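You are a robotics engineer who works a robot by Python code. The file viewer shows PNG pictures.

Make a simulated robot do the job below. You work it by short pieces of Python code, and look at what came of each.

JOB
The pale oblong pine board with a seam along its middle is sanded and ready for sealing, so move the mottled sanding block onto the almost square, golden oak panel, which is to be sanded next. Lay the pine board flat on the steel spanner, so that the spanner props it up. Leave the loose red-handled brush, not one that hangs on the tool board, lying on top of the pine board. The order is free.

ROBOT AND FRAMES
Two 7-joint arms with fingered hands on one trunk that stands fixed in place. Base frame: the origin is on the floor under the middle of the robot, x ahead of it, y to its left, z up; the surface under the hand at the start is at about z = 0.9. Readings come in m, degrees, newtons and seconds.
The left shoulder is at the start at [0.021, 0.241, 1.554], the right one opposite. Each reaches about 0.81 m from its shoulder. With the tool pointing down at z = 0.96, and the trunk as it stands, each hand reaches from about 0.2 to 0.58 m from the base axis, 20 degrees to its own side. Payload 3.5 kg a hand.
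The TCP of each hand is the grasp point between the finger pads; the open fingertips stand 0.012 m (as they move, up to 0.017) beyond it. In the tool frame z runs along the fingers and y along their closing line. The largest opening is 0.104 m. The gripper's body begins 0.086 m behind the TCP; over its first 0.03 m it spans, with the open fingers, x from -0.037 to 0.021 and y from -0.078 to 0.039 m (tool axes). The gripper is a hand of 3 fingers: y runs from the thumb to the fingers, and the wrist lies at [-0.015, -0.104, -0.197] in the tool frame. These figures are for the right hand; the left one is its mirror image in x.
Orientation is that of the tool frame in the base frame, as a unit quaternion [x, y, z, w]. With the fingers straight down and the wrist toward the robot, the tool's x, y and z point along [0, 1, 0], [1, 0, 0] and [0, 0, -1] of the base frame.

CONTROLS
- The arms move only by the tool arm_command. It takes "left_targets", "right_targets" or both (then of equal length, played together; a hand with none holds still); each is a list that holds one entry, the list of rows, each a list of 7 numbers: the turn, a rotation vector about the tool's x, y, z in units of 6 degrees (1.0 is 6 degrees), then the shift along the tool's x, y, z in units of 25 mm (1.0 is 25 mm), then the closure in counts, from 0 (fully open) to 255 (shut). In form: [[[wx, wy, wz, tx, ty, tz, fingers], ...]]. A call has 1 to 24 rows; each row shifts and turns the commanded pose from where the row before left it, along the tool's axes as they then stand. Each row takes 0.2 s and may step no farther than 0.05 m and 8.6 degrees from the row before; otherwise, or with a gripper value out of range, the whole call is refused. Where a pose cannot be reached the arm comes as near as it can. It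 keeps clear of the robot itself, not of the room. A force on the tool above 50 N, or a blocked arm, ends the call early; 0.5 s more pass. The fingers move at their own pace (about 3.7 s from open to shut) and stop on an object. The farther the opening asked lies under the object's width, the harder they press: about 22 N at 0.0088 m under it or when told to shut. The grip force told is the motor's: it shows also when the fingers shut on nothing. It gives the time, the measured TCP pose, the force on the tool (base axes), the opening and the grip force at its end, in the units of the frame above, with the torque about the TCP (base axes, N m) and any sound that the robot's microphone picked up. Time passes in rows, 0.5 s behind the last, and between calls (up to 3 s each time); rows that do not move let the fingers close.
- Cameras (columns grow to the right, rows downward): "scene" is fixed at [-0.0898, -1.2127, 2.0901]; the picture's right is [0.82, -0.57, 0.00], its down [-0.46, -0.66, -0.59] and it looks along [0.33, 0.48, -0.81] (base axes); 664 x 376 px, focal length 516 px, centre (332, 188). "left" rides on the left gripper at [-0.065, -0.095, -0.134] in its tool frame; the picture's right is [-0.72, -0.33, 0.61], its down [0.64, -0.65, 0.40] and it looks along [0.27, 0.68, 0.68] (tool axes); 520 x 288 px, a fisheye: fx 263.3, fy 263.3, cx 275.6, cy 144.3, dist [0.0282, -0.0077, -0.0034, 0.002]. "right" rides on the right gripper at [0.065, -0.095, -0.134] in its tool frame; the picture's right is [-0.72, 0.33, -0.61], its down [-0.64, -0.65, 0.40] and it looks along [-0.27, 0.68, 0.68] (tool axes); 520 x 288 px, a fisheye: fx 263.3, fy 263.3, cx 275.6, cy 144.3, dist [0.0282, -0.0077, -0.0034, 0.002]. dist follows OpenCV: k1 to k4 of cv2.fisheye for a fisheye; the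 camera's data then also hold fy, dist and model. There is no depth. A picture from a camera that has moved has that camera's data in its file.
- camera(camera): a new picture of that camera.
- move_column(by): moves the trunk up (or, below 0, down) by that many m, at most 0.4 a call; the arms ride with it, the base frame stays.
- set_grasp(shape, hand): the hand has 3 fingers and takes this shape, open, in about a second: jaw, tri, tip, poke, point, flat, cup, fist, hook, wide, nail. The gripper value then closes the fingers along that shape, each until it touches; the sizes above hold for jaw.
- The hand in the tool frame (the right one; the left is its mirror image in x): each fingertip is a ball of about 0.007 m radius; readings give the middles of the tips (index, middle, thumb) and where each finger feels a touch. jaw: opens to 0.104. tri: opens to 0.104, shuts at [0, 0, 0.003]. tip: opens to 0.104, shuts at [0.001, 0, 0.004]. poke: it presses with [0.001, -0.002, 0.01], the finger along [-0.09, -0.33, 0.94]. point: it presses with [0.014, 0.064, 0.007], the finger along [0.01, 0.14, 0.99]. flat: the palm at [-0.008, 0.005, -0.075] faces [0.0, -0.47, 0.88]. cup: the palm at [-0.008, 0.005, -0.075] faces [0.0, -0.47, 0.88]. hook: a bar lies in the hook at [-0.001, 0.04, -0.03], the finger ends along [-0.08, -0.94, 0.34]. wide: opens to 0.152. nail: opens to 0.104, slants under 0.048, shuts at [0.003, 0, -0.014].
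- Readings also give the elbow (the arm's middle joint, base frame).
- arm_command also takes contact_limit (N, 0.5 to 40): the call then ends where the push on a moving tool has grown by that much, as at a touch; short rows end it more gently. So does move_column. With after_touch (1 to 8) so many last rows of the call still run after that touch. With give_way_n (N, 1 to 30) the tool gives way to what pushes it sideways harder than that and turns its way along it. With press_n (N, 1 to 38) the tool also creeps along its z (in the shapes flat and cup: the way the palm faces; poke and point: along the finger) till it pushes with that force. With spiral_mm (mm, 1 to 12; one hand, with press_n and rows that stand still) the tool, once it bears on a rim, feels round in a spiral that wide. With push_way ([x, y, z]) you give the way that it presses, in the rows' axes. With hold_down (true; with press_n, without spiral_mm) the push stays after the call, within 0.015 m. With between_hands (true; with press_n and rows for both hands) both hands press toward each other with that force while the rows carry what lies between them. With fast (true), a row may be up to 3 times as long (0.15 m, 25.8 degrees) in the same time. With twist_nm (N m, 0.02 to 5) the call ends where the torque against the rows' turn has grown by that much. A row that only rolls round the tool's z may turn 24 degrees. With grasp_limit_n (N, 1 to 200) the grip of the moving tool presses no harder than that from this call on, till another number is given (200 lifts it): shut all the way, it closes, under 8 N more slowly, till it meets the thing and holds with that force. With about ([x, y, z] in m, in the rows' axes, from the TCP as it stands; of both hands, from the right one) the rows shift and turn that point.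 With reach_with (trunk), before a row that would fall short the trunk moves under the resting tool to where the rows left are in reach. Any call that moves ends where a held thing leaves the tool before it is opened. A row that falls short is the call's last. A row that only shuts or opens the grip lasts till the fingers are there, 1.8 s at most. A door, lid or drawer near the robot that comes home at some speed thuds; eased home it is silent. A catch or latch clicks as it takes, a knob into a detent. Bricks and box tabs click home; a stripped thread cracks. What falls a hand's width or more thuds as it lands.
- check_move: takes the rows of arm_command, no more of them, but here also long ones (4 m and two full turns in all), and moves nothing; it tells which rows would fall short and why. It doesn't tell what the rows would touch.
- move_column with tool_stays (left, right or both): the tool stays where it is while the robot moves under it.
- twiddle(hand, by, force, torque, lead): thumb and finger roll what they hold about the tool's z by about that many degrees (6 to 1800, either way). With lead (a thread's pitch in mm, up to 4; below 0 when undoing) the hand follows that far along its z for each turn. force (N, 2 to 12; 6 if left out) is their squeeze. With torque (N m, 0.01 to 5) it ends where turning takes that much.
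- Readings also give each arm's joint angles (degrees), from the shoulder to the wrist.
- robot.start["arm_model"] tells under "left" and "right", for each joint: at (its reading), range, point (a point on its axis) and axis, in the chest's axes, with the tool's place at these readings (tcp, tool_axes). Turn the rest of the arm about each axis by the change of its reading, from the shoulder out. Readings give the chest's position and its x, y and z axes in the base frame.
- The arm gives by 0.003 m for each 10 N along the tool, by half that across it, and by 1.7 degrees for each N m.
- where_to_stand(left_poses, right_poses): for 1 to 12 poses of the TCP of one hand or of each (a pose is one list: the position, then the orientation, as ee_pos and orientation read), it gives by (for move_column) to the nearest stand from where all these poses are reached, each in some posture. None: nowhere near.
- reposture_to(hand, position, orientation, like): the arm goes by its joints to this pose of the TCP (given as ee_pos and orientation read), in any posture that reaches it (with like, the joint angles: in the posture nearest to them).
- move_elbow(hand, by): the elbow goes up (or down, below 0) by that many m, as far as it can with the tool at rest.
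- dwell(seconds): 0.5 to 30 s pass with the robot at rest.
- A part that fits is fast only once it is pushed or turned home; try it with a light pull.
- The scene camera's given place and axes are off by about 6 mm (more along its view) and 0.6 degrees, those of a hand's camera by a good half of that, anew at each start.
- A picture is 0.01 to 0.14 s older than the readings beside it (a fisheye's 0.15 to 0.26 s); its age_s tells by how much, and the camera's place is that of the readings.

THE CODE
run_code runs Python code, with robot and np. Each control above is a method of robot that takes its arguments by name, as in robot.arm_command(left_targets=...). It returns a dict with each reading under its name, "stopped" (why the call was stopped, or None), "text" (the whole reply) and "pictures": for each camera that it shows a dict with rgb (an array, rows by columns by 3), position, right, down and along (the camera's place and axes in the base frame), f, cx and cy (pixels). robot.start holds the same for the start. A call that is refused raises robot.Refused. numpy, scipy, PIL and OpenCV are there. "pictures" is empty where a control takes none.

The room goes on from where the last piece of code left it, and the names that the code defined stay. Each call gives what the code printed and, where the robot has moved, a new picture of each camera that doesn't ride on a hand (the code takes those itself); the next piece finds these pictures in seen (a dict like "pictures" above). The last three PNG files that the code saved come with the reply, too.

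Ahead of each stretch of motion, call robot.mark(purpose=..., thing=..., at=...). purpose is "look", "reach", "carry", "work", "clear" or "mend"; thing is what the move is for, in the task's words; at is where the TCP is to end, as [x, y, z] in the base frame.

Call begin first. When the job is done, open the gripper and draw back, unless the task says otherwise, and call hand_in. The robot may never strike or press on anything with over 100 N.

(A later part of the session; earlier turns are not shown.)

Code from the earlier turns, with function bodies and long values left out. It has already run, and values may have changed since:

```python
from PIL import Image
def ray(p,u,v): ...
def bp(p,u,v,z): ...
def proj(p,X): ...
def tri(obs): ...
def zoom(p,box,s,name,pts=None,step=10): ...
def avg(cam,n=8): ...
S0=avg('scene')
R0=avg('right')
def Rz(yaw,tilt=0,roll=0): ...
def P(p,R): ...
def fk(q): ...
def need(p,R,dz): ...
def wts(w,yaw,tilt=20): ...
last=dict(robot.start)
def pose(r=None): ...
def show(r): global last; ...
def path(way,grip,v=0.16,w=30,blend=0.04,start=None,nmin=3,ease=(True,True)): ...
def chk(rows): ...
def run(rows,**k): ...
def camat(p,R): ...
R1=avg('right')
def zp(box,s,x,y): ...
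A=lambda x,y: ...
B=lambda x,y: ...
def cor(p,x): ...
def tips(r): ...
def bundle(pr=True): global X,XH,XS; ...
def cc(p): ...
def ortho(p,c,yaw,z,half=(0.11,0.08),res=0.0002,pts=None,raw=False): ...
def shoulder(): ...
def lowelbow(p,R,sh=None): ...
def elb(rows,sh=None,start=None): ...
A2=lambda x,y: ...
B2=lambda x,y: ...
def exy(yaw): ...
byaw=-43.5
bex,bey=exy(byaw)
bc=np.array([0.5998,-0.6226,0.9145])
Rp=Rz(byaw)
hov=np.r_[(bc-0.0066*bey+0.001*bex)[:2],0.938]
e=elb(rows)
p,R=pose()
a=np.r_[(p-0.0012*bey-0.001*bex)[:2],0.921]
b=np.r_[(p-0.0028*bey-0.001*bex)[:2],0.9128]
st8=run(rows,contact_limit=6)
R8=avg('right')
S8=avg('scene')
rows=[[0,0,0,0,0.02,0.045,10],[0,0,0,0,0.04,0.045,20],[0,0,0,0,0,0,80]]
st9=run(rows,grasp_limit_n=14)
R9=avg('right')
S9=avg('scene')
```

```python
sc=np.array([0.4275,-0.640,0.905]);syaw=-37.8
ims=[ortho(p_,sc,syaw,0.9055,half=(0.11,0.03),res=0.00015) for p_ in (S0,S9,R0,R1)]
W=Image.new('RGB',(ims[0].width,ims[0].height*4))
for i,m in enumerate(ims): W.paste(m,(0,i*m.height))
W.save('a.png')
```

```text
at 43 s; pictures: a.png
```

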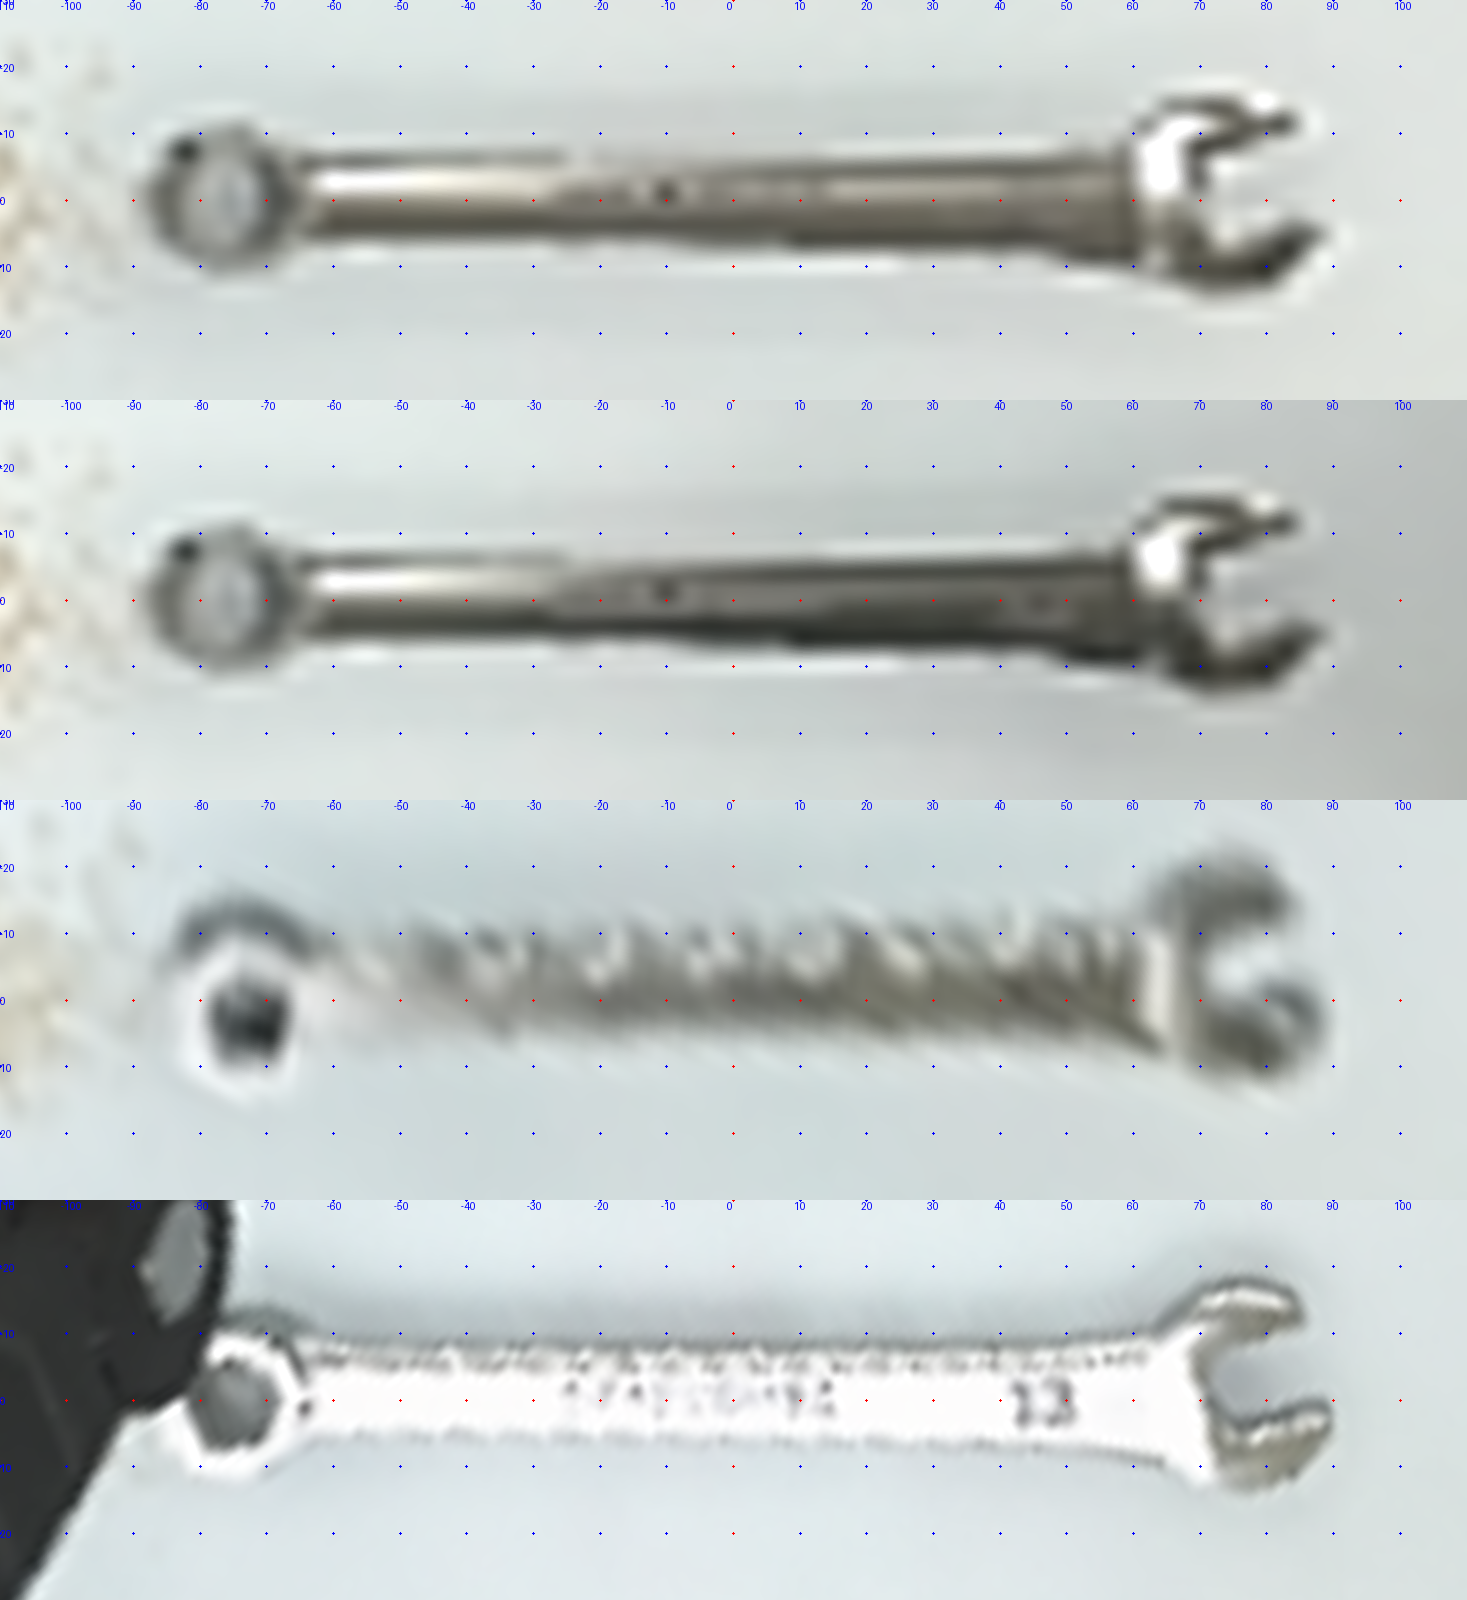

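```python
sex,sey=exy(syaw);Rs=Rz(-37.4)
stgt=np.r_[(sc+0.0035*sex-0.0023*sey)[:2],0.920]
robot.mark(purpose='carry',thing='pine board',at=stgt.tolist())
r=robot.move_column(by=0.06);show(r)
Rl=avg('right',3)
d=np.abs(Rl['rgb'][100:200,150:260].astype(float)-R9['rgb'][100:200,150:260]).mean();print('change',d)
zoom(Rl,(100,40,380,288),4,'a.png',step=50)
if r['stopped'] is None and r['right_grip_width']>0.08:
    rows=path([(stgt+[0.02,0.003,0.04],Rs),(stgt+[0,0,0.015],Rs)],80,v=0.11,blend=0.02);chk(rows);e=elb(rows)
    if e>0.99:
        st10=run(rows);R10=avg('right');S10=avg('scene')
        p,R=pose();zt=p[2]+0.002
        print((p-sc)@np.array([sex,sey,[0,0,1]]).T)
        ortho(R10,sc,syaw,zt).save('b.png');ortho(S10,sc,syaw,zt).save('c.png')
```

```text
stopped: None
t: 44.1
left_ee_pos: [0.2551, -0.03, 0.7753]
left_force: [0.0, 0.1, 0.4]
right_ee_pos: [0.5951, -0.6161, 0.97]
right_orientation: [0.919, 0.394, 0.001, 0.001]
right_force: [0.8, -0.8, -1.1]
right_torque: [-0.01, 0.01, 0.0]
right_grip_width: 0.0878
right_finger_force: 14.0
right_shape: jaw
right_fingertips: [[0.0067, 0.0517, 0.0039], [-0.011, 0.0523, 0.0045], [-0.0004, -0.0485, 0.0027]]
right_touch: [[0.0072, 0.0462, -0.0045], [-0.0105, 0.0474, 0.0046], [-0.0001, -0.043, 0.0013]]
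right_joint angles: [58.9, 35.5, 1.4, 39.2, 8.3, -62.9, 17.6]
right_elbow: [0.2634, -0.4162, 1.151]
trunk travel left (down, up): [-0.367, 0.387]
chest position: [0.0289, -0.0009, 1.2745]
chest axes: [[0.9968, 0.0, -0.0801], [0.0, 1.0, 0.0002], [0.0801, -0.0002, 0.9968]]
change 11.235757575757576
every row is in reach
right fingertips at the last pose, as now bent (base frame): [[0.472, -0.663, 0.933], [0.462, -0.676, 0.933], [0.389, -0.607, 0.934]]
rows 11 lowest possible elbow [1.0332 0.3903 0.4687] max reach 0.5615228641701339
stopped: None
t: 46.7
left_ee_pos: [0.2549, -0.03, 0.7761]
left_force: [0.8, 0.8, 0.4]
right_ee_pos: [0.427, -0.636, 0.9347]
right_orientation: [0.895, 0.446, -0.001, -0.002]
right_force: [-0.1, 0.0, -1.8]
right_torque: [-0.01, 0.04, -0.01]
right_grip_width: 0.0875
right_finger_force: 14.1
right_shape: jaw
right_fingertips: [[0.0067, 0.0517, 0.0039], [-0.0107, 0.0508, 0.0037], [0.0021, -0.0488, 0.003]]
right_touch: [[0.0059, 0.0467, -0.0048], [-0.0108, 0.0457, 0.004], [0.0012, -0.0421, 0.0013]]
right_joint angles: [11.8, 42.0, 27.8, 83.7, 27.7, -73.6, 10.5]
right_elbow: [0.1006, -0.4517, 1.0627]
right joints allow a turn about the tool's z of: [110.0, -70.0]
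trunk travel left (down, up): [-0.367, 0.387]
chest position: [0.0286, -0.0008, 1.2746]
chest axes: [[0.9968, 0.0, -0.0797], [0.0, 1.0, 0.0001], [0.0797, -0.0001, 0.9968]]
[ 0.0029 -0.0028  0.0297]
at 47 s; pictures: scene, a.png, b.png, c.png
```

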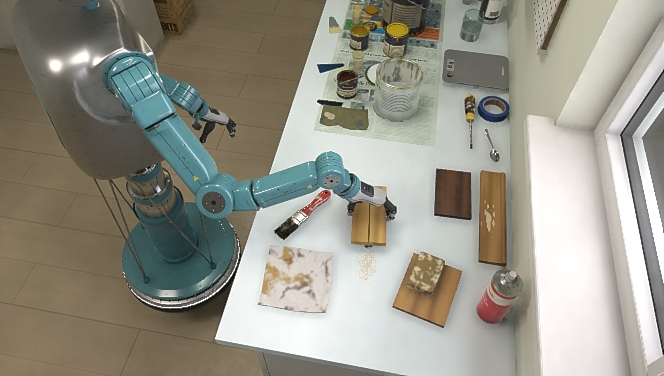

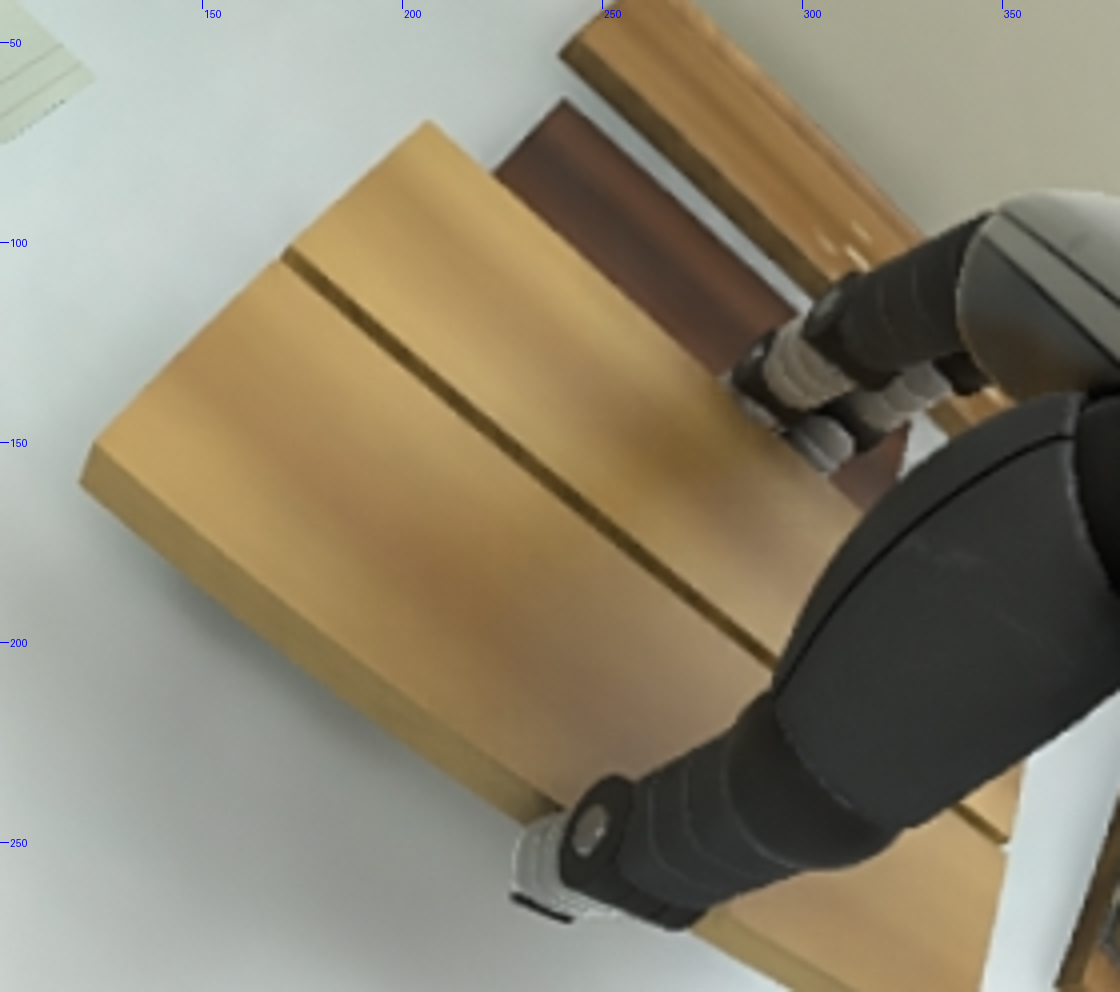

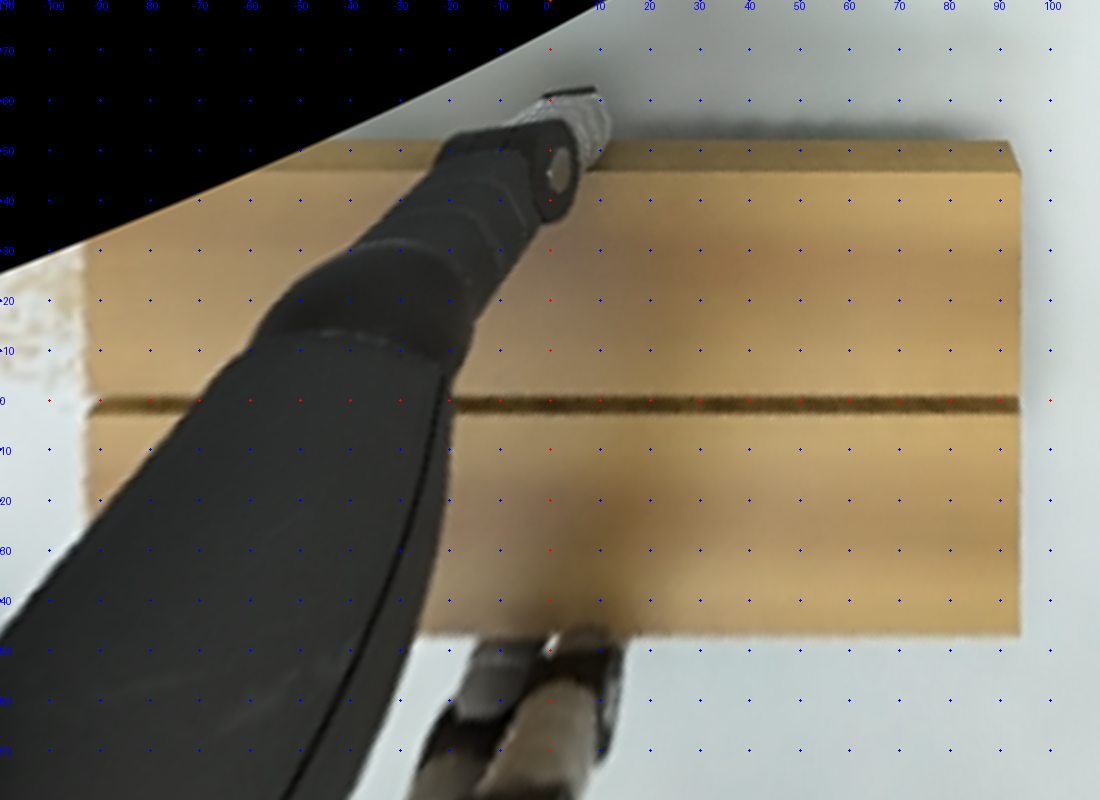

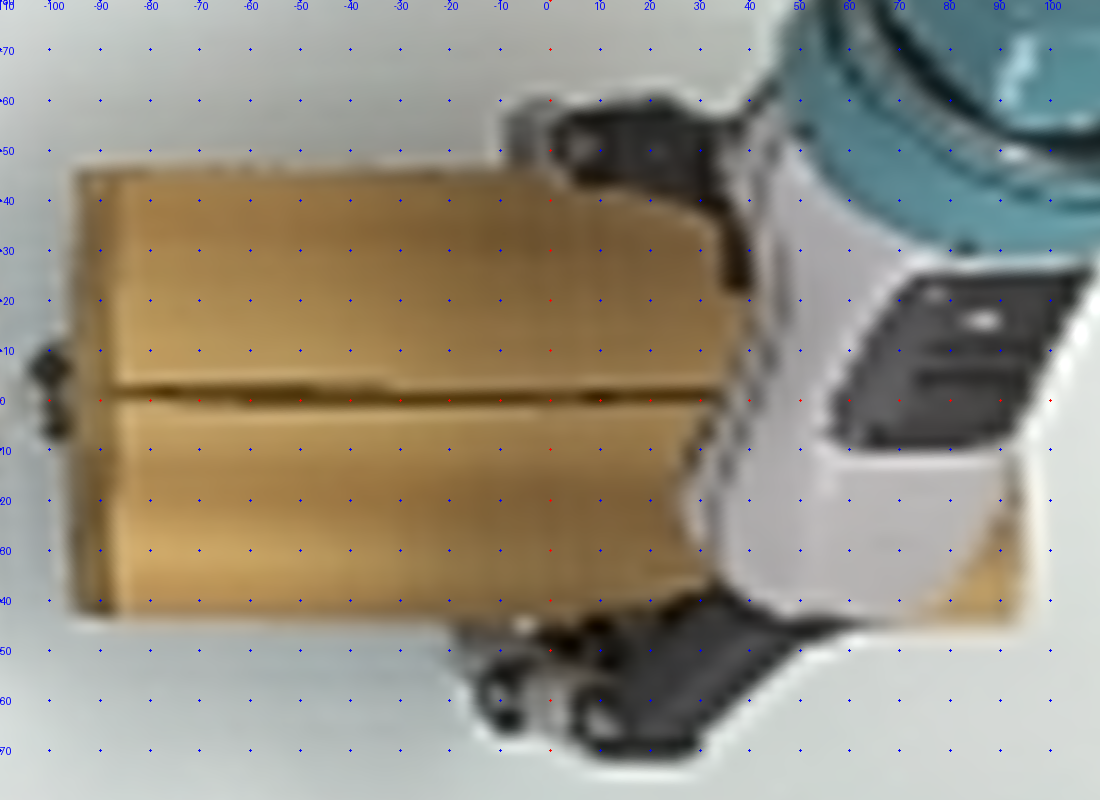

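```python
p,R=pose()
rows=path([(np.r_[(p-0.001*sex)[:2],0.9135],Rz(-37.3))],80,v=0.015);elb(rows)
st11=run(rows,contact_limit=3.5)
R11=avg('right');S11=avg('scene')
p,R=pose();zt=p[2]+0.002
print((p-sc)@np.array([sex,sey,[0,0,1]]).T)
ortho(R11,sc,syaw,zt).save('b.png');ortho(S11,sc,syaw,zt).save('c.png')
```

```text
rows 10 lowest possible elbow [1.029  0.3842 0.4758] max reach 0.4758015204594944
stopped: stopped in row 10 (right hand): the force on the tool changed by as much as was asked; the commanded pose now lies on the row's line, as far along as the tool got
t: 49.1
left_ee_pos: [0.2548, -0.0298, 0.7761]
left_force: [-0.1, -0.2, 1.2]
right_ee_pos: [0.4277, -0.6372, 0.9203]
right_orientation: [0.897, 0.442, 0.002, 0.001]
right_force: [-0.9, -0.3, 1.6]
right_torque: [0.0, 0.01, -0.02]
right_grip_width: 0.0877
right_finger_force: 13.8
right_shape: jaw
right_fingertips: [[0.0067, 0.0517, 0.0039], [-0.0107, 0.0508, 0.0037], [-0.0005, -0.0496, 0.0028]]
right_touch: [[0.0062, 0.0468, -0.0033], [-0.0109, 0.0461, 0.004], [0.0001, -0.0436, 0.0008]]
right_joint angles: [11.0, 40.7, 27.6, 82.6, 26.4, -70.8, 10.8]
right_elbow: [0.0997, -0.4467, 1.057]
right joints allow a turn about the tool's z of: [100.0, -70.0]
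trunk travel left (down, up): [-0.368, 0.386]
chest position: [0.0284, -0.0006, 1.2746]
chest axes: [[0.9968, 0.0, -0.0796], [0.0, 1.0, -0.0001], [0.0796, 0.0001, 0.9968]]
stopped in row 10 (right hand): the force on the tool changed by as much as was asked; the commanded pose now lies on the row's line, as far along as the tool got
[ 0.0023 -0.0016  0.0153]
at 49 s; pictures: scene, b.png, c.png
```

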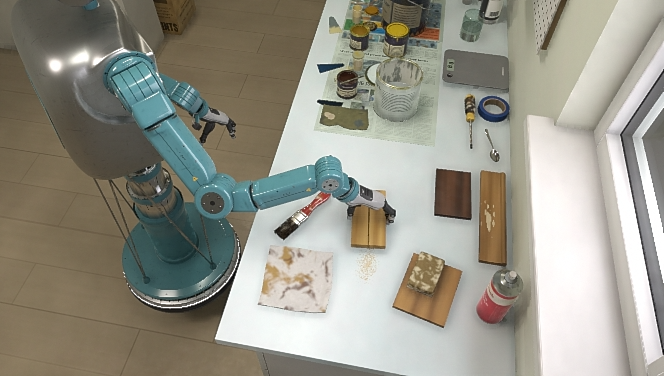

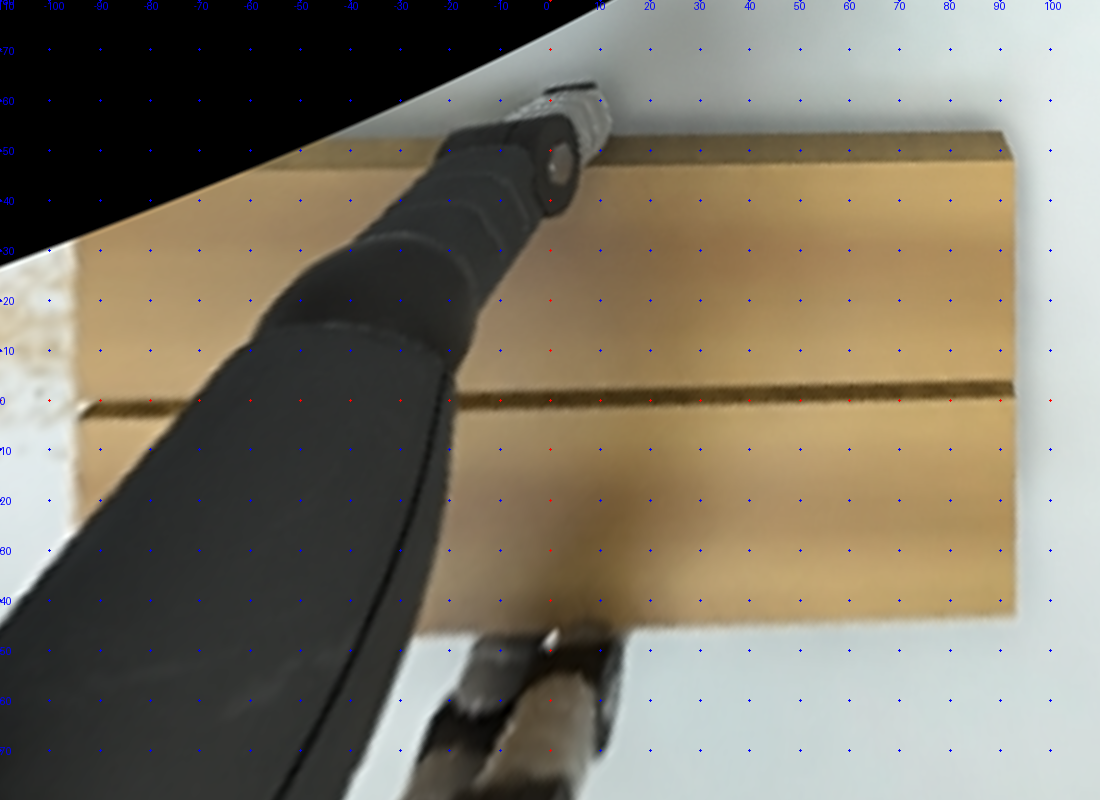

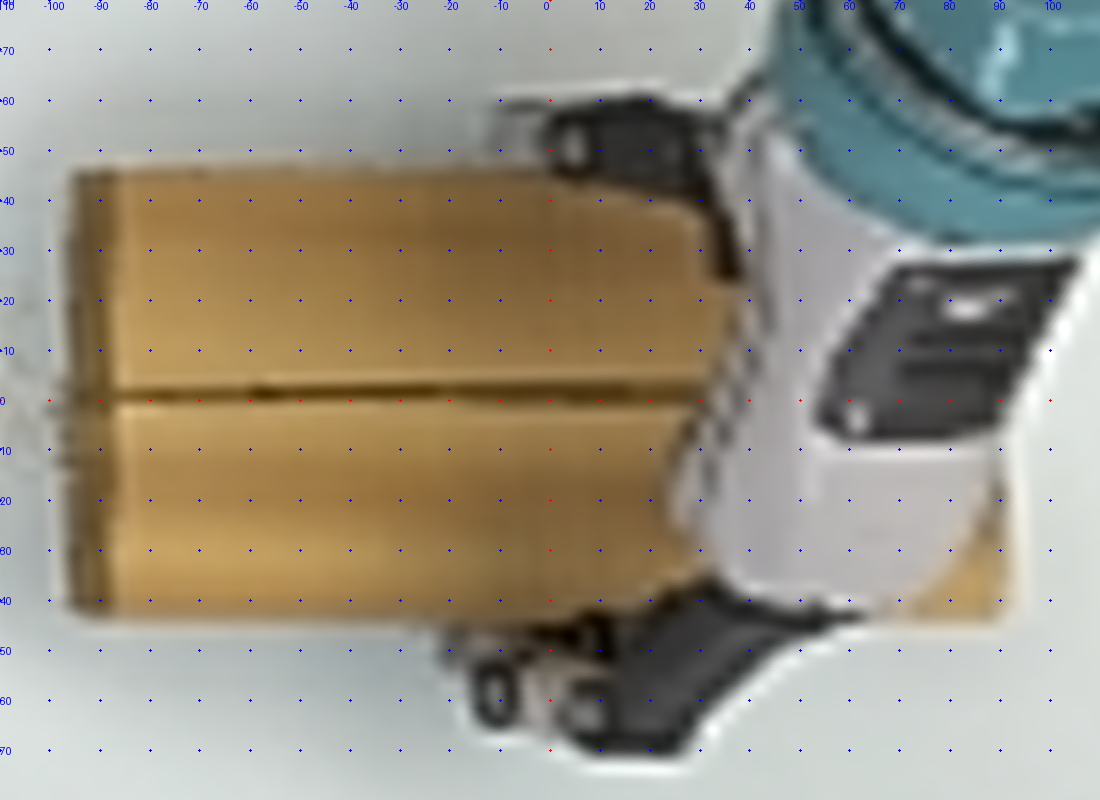

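```python
p,R=pose()
robot.mark(purpose='clear',thing='pine board',at=(p+[0,0,0.08]).tolist())
r=run([[0,0,0,0,0,0,0]])
ft=np.array(r['right_fingertips'])
if ft[:2,1].min()>0.056 and ft[2,1]<-0.055 and not r.get('right_touch'):
    st12=robot.move_column(by=0.08);show(st12)
R12=avg('right');S12=avg('scene')
ortho(R12,sc,syaw,0.9225).save('a.png');ortho(S12,sc,syaw,0.9225).save('b.png')
brc=np.array([0.293,-0.522,0.91]);bryaw=-76.5
ims=[ortho(p_,brc,bryaw,0.909,half=(0.11,0.035),res=0.00015) for p_ in (S0,S12,R0,R1)]
W=Image.new('RGB',(ims[0].width,ims[0].height*4))
for i,m in enumerate(ims): W.paste(m,(0,i*m.height))
W.save('c.png')
```

```text
stopped: None
t: 50.5
left_ee_pos: [0.2548, -0.0299, 0.7762]
left_force: [0.6, -0.2, 0.4]
right_ee_pos: [0.4277, -0.6373, 0.9201]
right_orientation: [0.897, 0.442, 0.002, 0.001]
right_force: [0.2, -0.3, -0.6]
right_mean force: [0.07, 0.0, 0.29]
right_torque: [0.01, -0.02, 0.04]
right_grip_width: 0.1036
right_finger_force: 0.0
right_shape: jaw
right_fingertips: [[0.006, 0.0583, 0.0033], [-0.011, 0.0588, 0.004], [-0.0001, -0.0584, 0.0016]]
right_joint angles: [11.0, 40.6, 27.6, 82.6, 26.5, -70.7, 10.8]
right_elbow: [0.0995, -0.4481, 1.0561]
right joints allow a turn about the tool's z of: [100.0, -70.0]
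trunk travel left (down, up): [-0.368, 0.386]
chest position: [0.0285, -0.0007, 1.2746]
chest axes: [[0.9968, 0.0, -0.0796], [0.0, 1.0, 0.0], [0.0796, 0.0, 0.9968]]
stopped: None
t: 52.1
left_ee_pos: [0.2538, -0.0303, 0.8557]
left_force: [0.6, 0.1, -0.4]
right_ee_pos: [0.4272, -0.6366, 0.9988]
right_orientation: [0.897, 0.442, 0.002, 0.001]
right_force: [0.0, 0.1, -0.4]
right_torque: [0.01, -0.02, -0.02]
right_grip_width: 0.1036
right_finger_force: 0.1
right_shape: jaw
right_fingertips: [[0.006, 0.0583, 0.0033], [-0.011, 0.0588, 0.004], [-0.0001, -0.0584, 0.0016]]
right_joint angles: [11.7, 41.3, 24.7, 79.5, 26.0, -69.6, 11.3]
right_elbow: [0.0945, -0.4478, 1.1414]
trunk travel left (down, up): [-0.448, 0.306]
chest position: [0.0149, -0.0006, 1.3534]
chest axes: [[0.9992, 0.0, -0.0401], [0.0, 1.0, 0.0001], [0.0401, -0.0001, 0.9992]]
at 52 s; pictures: scene, a.png, b.png, c.png
```

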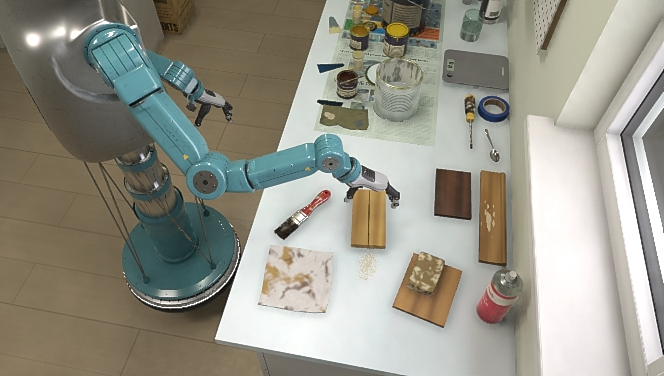

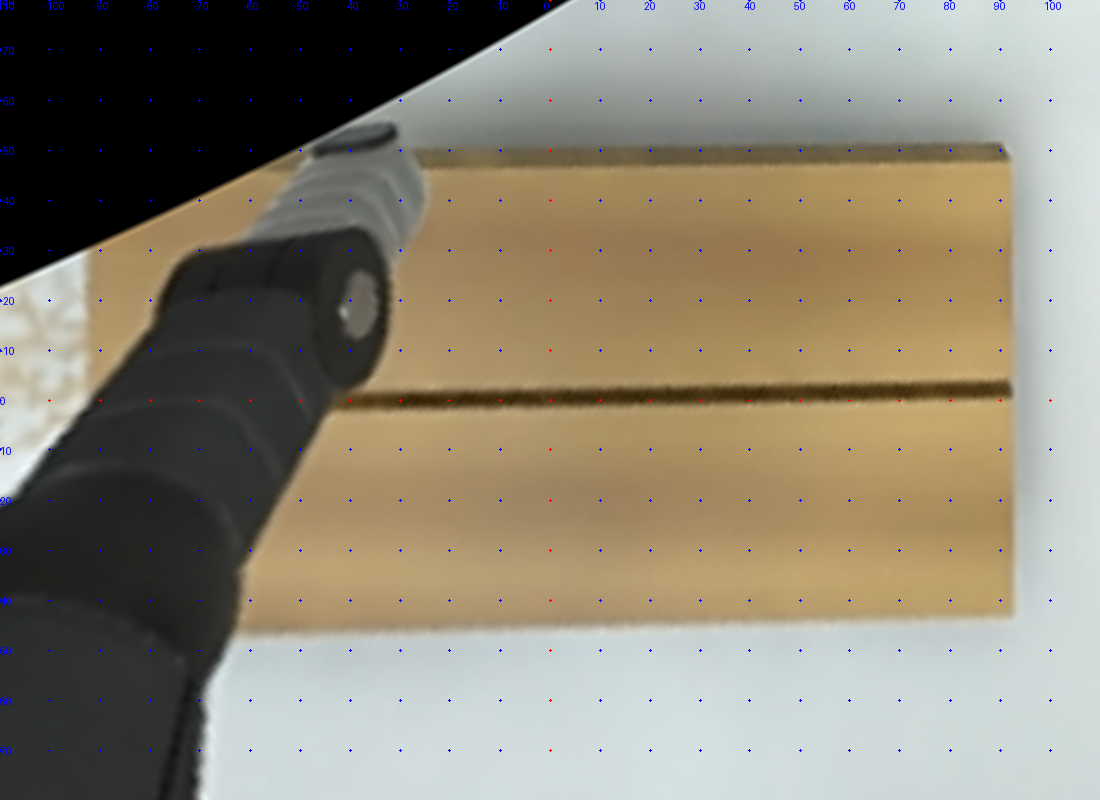

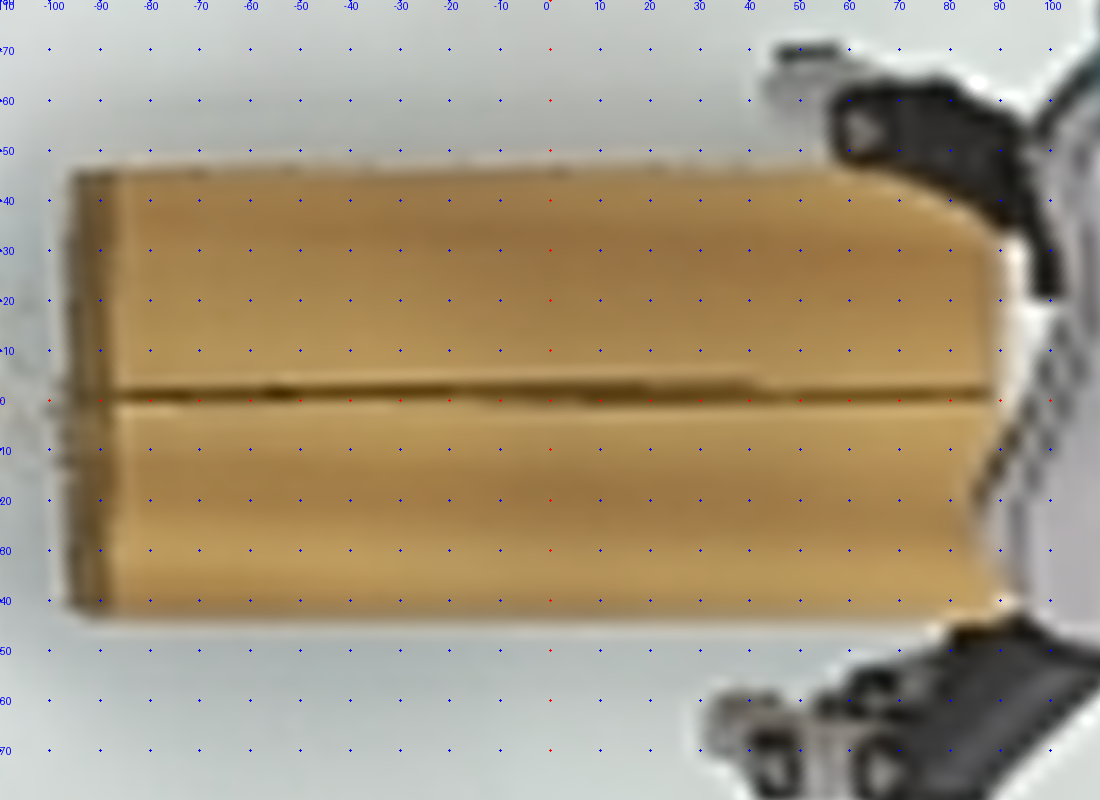

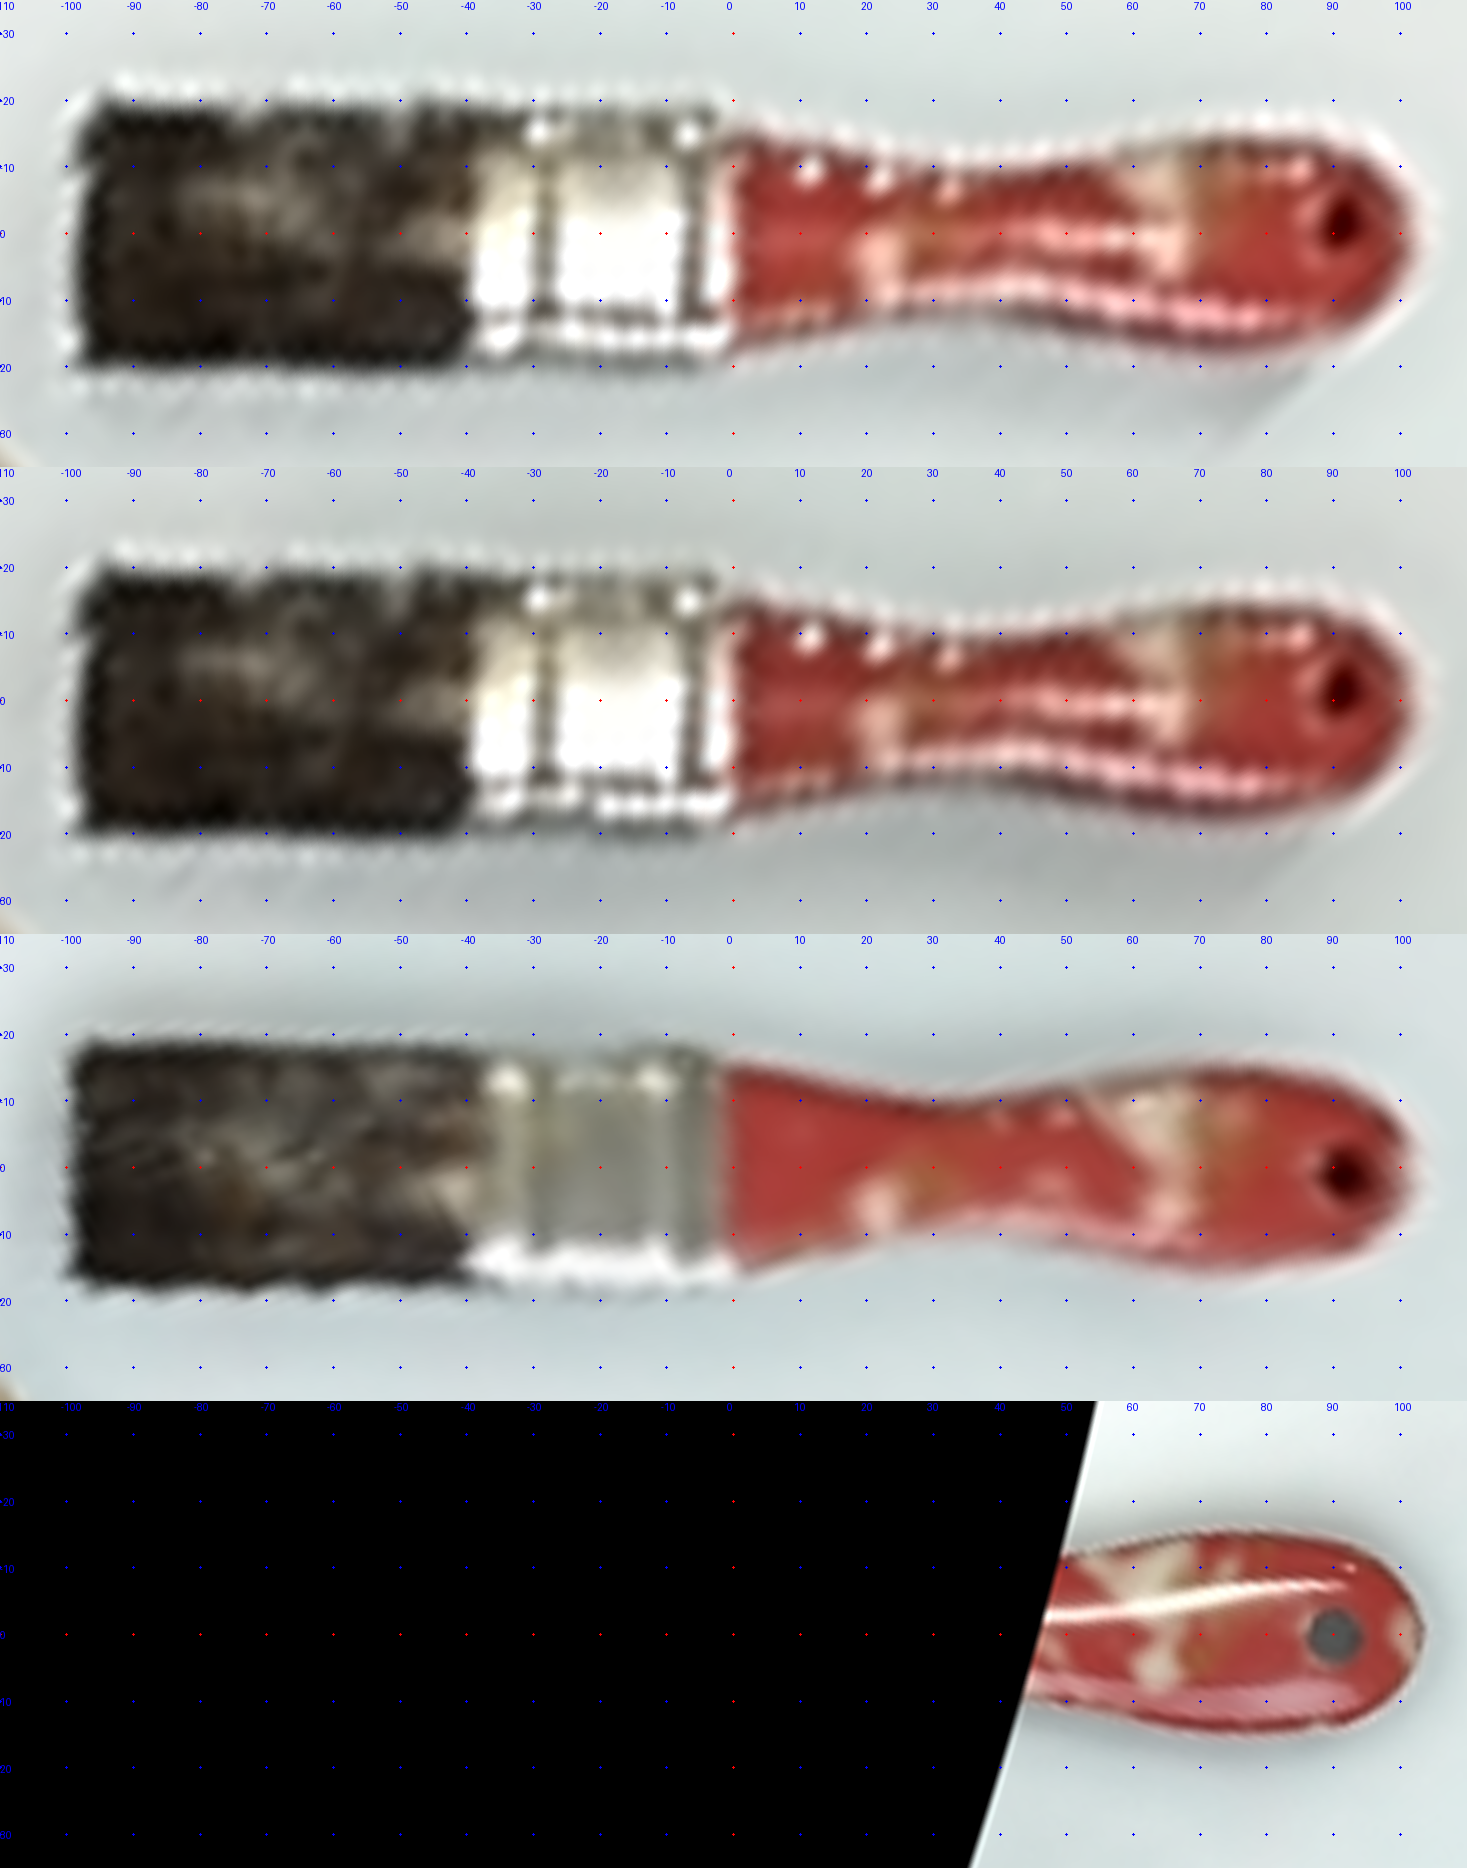

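```python
rex,rey=exy(bryaw);Rr=Rz(bryaw)
g=np.r_[(brc-0.013*rex)[:2],0.911]
rows=path([(g+[0.008,-0.006,0.065],Rr),(g+[0,0,0.022],Rr)],115,v=0.13,w=28,blend=0.025);chk(rows);e=elb(rows)
if e>0.99:
    robot.mark(purpose='reach',thing='red-handled brush',at=g.tolist())
    st13=run(rows);R13=avg('right');S13=avg('scene')
    print((tips(st13)-brc)@np.array([rex,rey,[0,0,1]]).T)
    zoom(R13,(0,0,520,288),3,'a.png',step=50)
    ortho(R13,brc,bryaw,0.907).save('b.png')
```

```text
every row is in reach
right fingertips at the last pose, as now bent (base frame): [[0.3, -0.581, 0.931], [0.283, -0.585, 0.93], [0.266, -0.468, 0.932]]
rows 11 lowest possible elbow [1.0497 0.2054 0.3558] max reach 0.47411801454346775
stopped: None
t: 54.8
left_ee_pos: [0.2552, -0.0304, 0.8566]
left_force: [0.6, 0.4, 0.0]
right_ee_pos: [0.281, -0.5247, 0.9342]
right_orientation: [0.993, 0.119, 0.002, -0.001]
right_force: [-0.5, -0.3, -0.8]
right_torque: [0.0, 0.0, -0.02]
right_grip_width: 0.0566
right_finger_force: 0.1
right_shape: jaw
right_fingertips: [[0.0066, 0.0345, 0.0037], [-0.0106, 0.0345, 0.0035], [0.0003, -0.036, 0.0029]]
right_joint angles: [-11.7, 13.4, 29.4, 116.3, -10.5, -86.8, 51.9]
right_elbow: [-0.011, -0.3249, 1.0671]
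right joints allow a turn about the tool's z of: [180.0, -250.0]
trunk travel left (down, up): [-0.448, 0.306]
chest position: [0.0147, -0.0005, 1.3535]
chest axes: [[0.9992, 0.0, -0.0398], [0.0, 1.0, 0.0], [0.0398, 0.0, 0.9992]]
[[-0.0056  0.0343  0.0205]
 [-0.0228  0.0343  0.0206]
 [-0.0121 -0.0362  0.0214]]
at 55 s; pictures: scene, a.png, b.png
```

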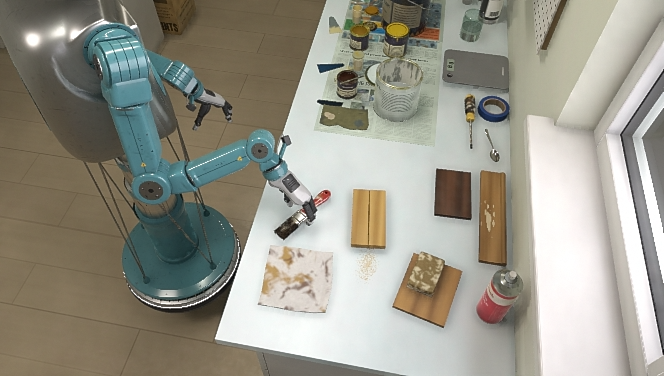

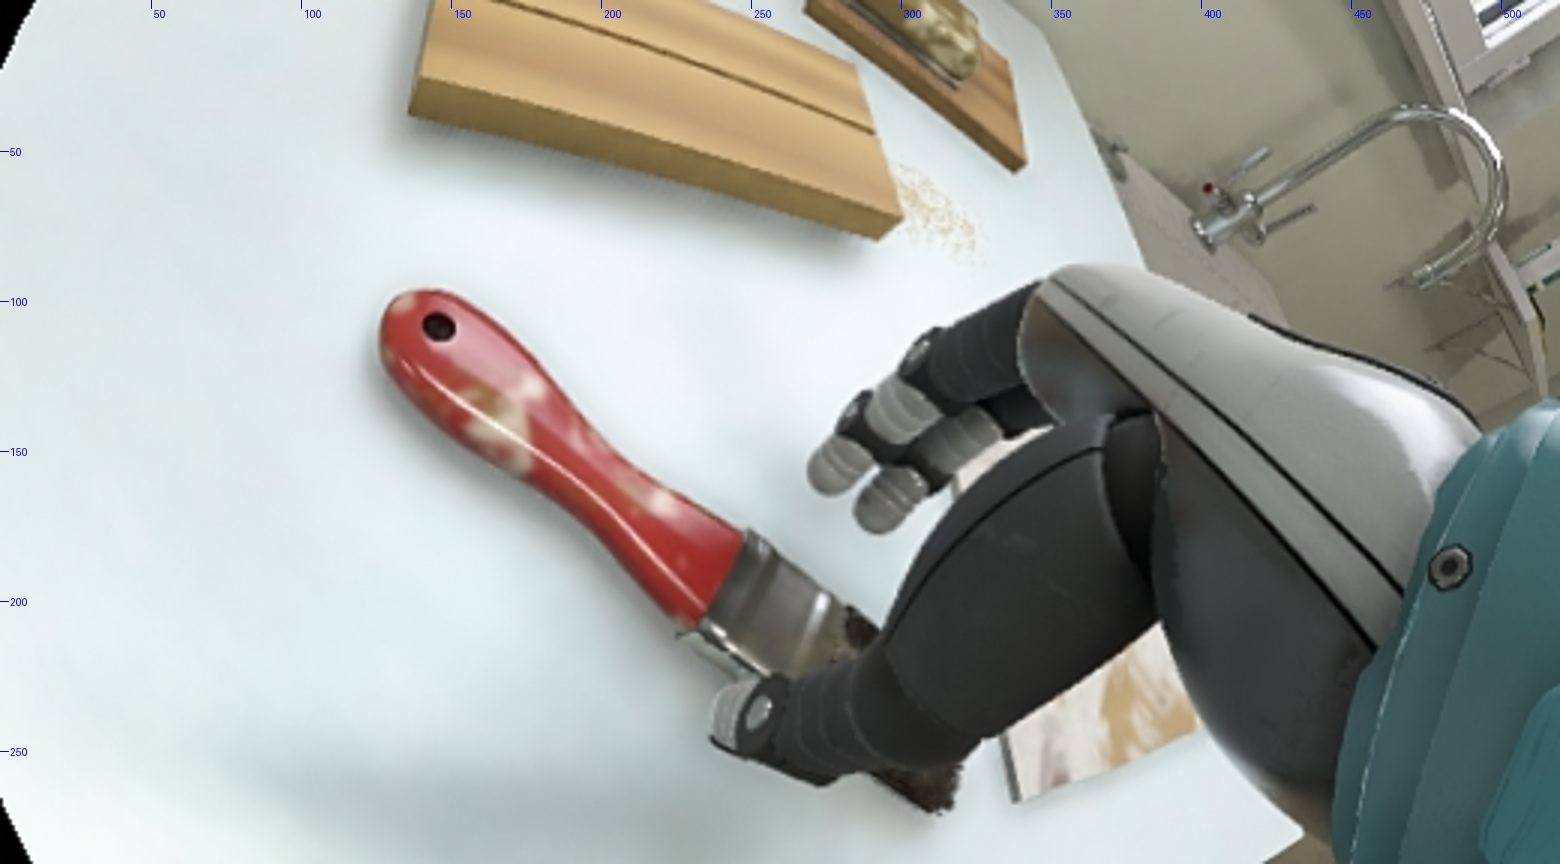

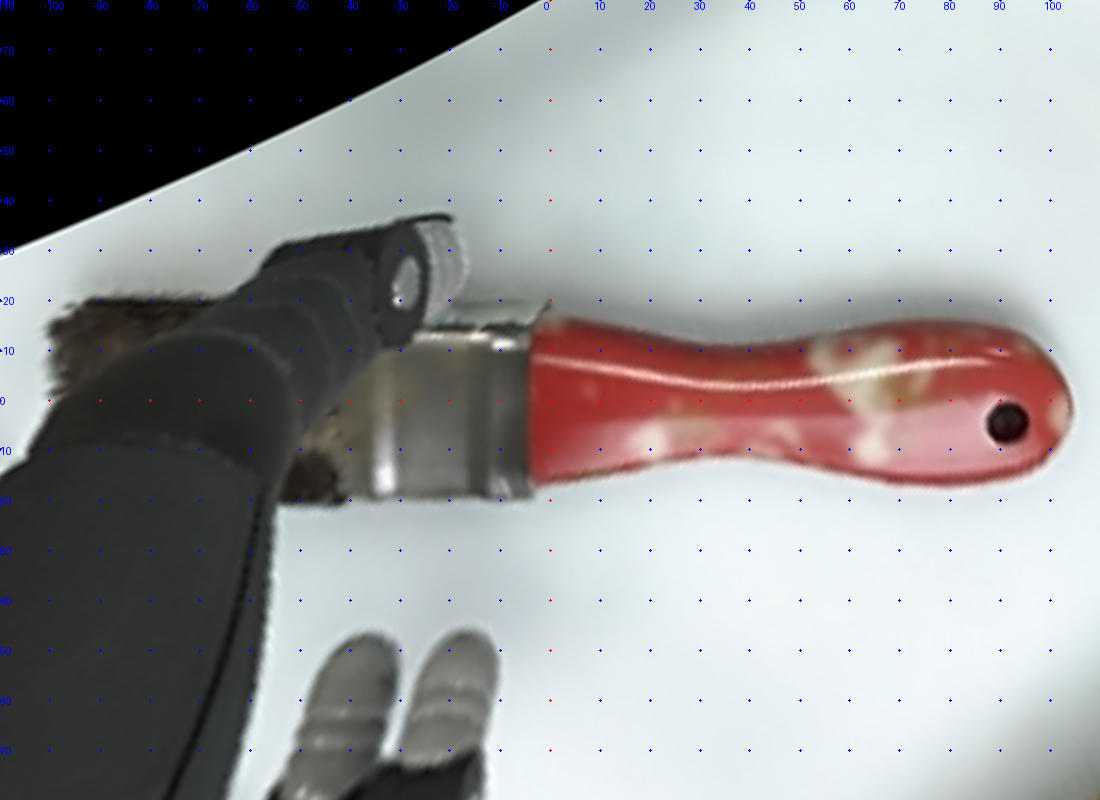

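```python
g=np.r_[(brc-0.0145*rex+0.0005*rey)[:2],0.9112]
rows=path([(g,Rr)],132,v=0.025)
r=run(rows,contact_limit=4)
if r['right_ee_pos'][2]<0.9135:
    st14=run([[0,0,0,0,0,0,215]],grasp_limit_n=10)
R14=avg('right');S14=avg('scene')
print((tips(last)-brc)@np.array([rex,rey,[0,0,1]]).T)
zoom(R14,(100,40,380,288),4,'a.png',step=50)
ortho(R14,brc,bryaw,0.907).save('b.png')
```

```text
stopped: None
t: 56.7
left_ee_pos: [0.2552, -0.0303, 0.8567]
left_force: [0.6, 0.1, 0.8]
right_ee_pos: [0.2789, -0.5255, 0.912]
right_orientation: [0.993, 0.119, -0.002, 0.001]
right_force: [0.5, 0.5, 2.7]
right_torque: [-0.03, -0.04, 0.01]
right_grip_width: 0.0498
right_finger_force: 0.1
right_shape: jaw
right_fingertips: [[0.0061, 0.0315, 0.004], [-0.0111, 0.0319, 0.0041], [0.0, -0.0332, 0.0022]]
right_touch: [[0.0096, 0.0333, 0.0123], -, [0.0042, -0.0366, 0.0124]]
right_joint angles: [-12.6, 13.2, 28.2, 112.7, -11.4, -83.0, 53.8]
right_elbow: [-0.0162, -0.3223, 1.0658]
right joints allow a turn about the tool's z of: [180.0, -240.0]
trunk travel left (down, up): [-0.448, 0.306]
chest position: [0.0146, -0.0003, 1.3534]
chest axes: [[0.9992, 0.0, -0.0398], [0.0, 1.0, -0.0002], [0.0398, 0.0002, 0.9992]]
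stopped: None
t: 57.9
left_ee_pos: [0.2552, -0.0302, 0.8566]
left_force: [-0.3, 0.2, -0.3]
right_ee_pos: [0.2786, -0.5259, 0.9119]
right_orientation: [0.993, 0.118, -0.003, 0.001]
right_force: [0.8, 0.9, 3.6]
right_mean force: [0.16, 0.12, 3.26]
right_torque: [-0.03, -0.02, 0.06]
right_grip_width: 0.0306
right_finger_force: 10.2
right_shape: jaw
right_fingertips: [[0.0058, 0.0207, 0.0043], [-0.011, 0.0222, 0.0035], [0.0002, -0.024, 0.0034]]
right_touch: [[0.007, 0.0192, 0.0052], [-0.0107, 0.0158, 0.0027], [-0.0004, -0.0206, 0.0039]]
right_joint angles: [-12.6, 13.2, 28.3, 112.7, -11.3, -83.0, 53.7]
right_elbow: [-0.0092, -0.3241, 1.0674]
right joints allow a turn about the tool's z of: [180.0, -240.0]
trunk travel left (down, up): [-0.448, 0.306]
chest position: [0.0146, -0.0002, 1.3534]
chest axes: [[0.9992, 0.0, -0.0399], [0.0, 1.0, -0.0003], [0.0399, 0.0003, 0.9992]]
[[-0.0091  0.0211 -0.0024]
 [-0.0259  0.0226 -0.0015]
 [-0.0148 -0.0236 -0.0015]]
at 58 s; pictures: scene, a.png, b.png
```

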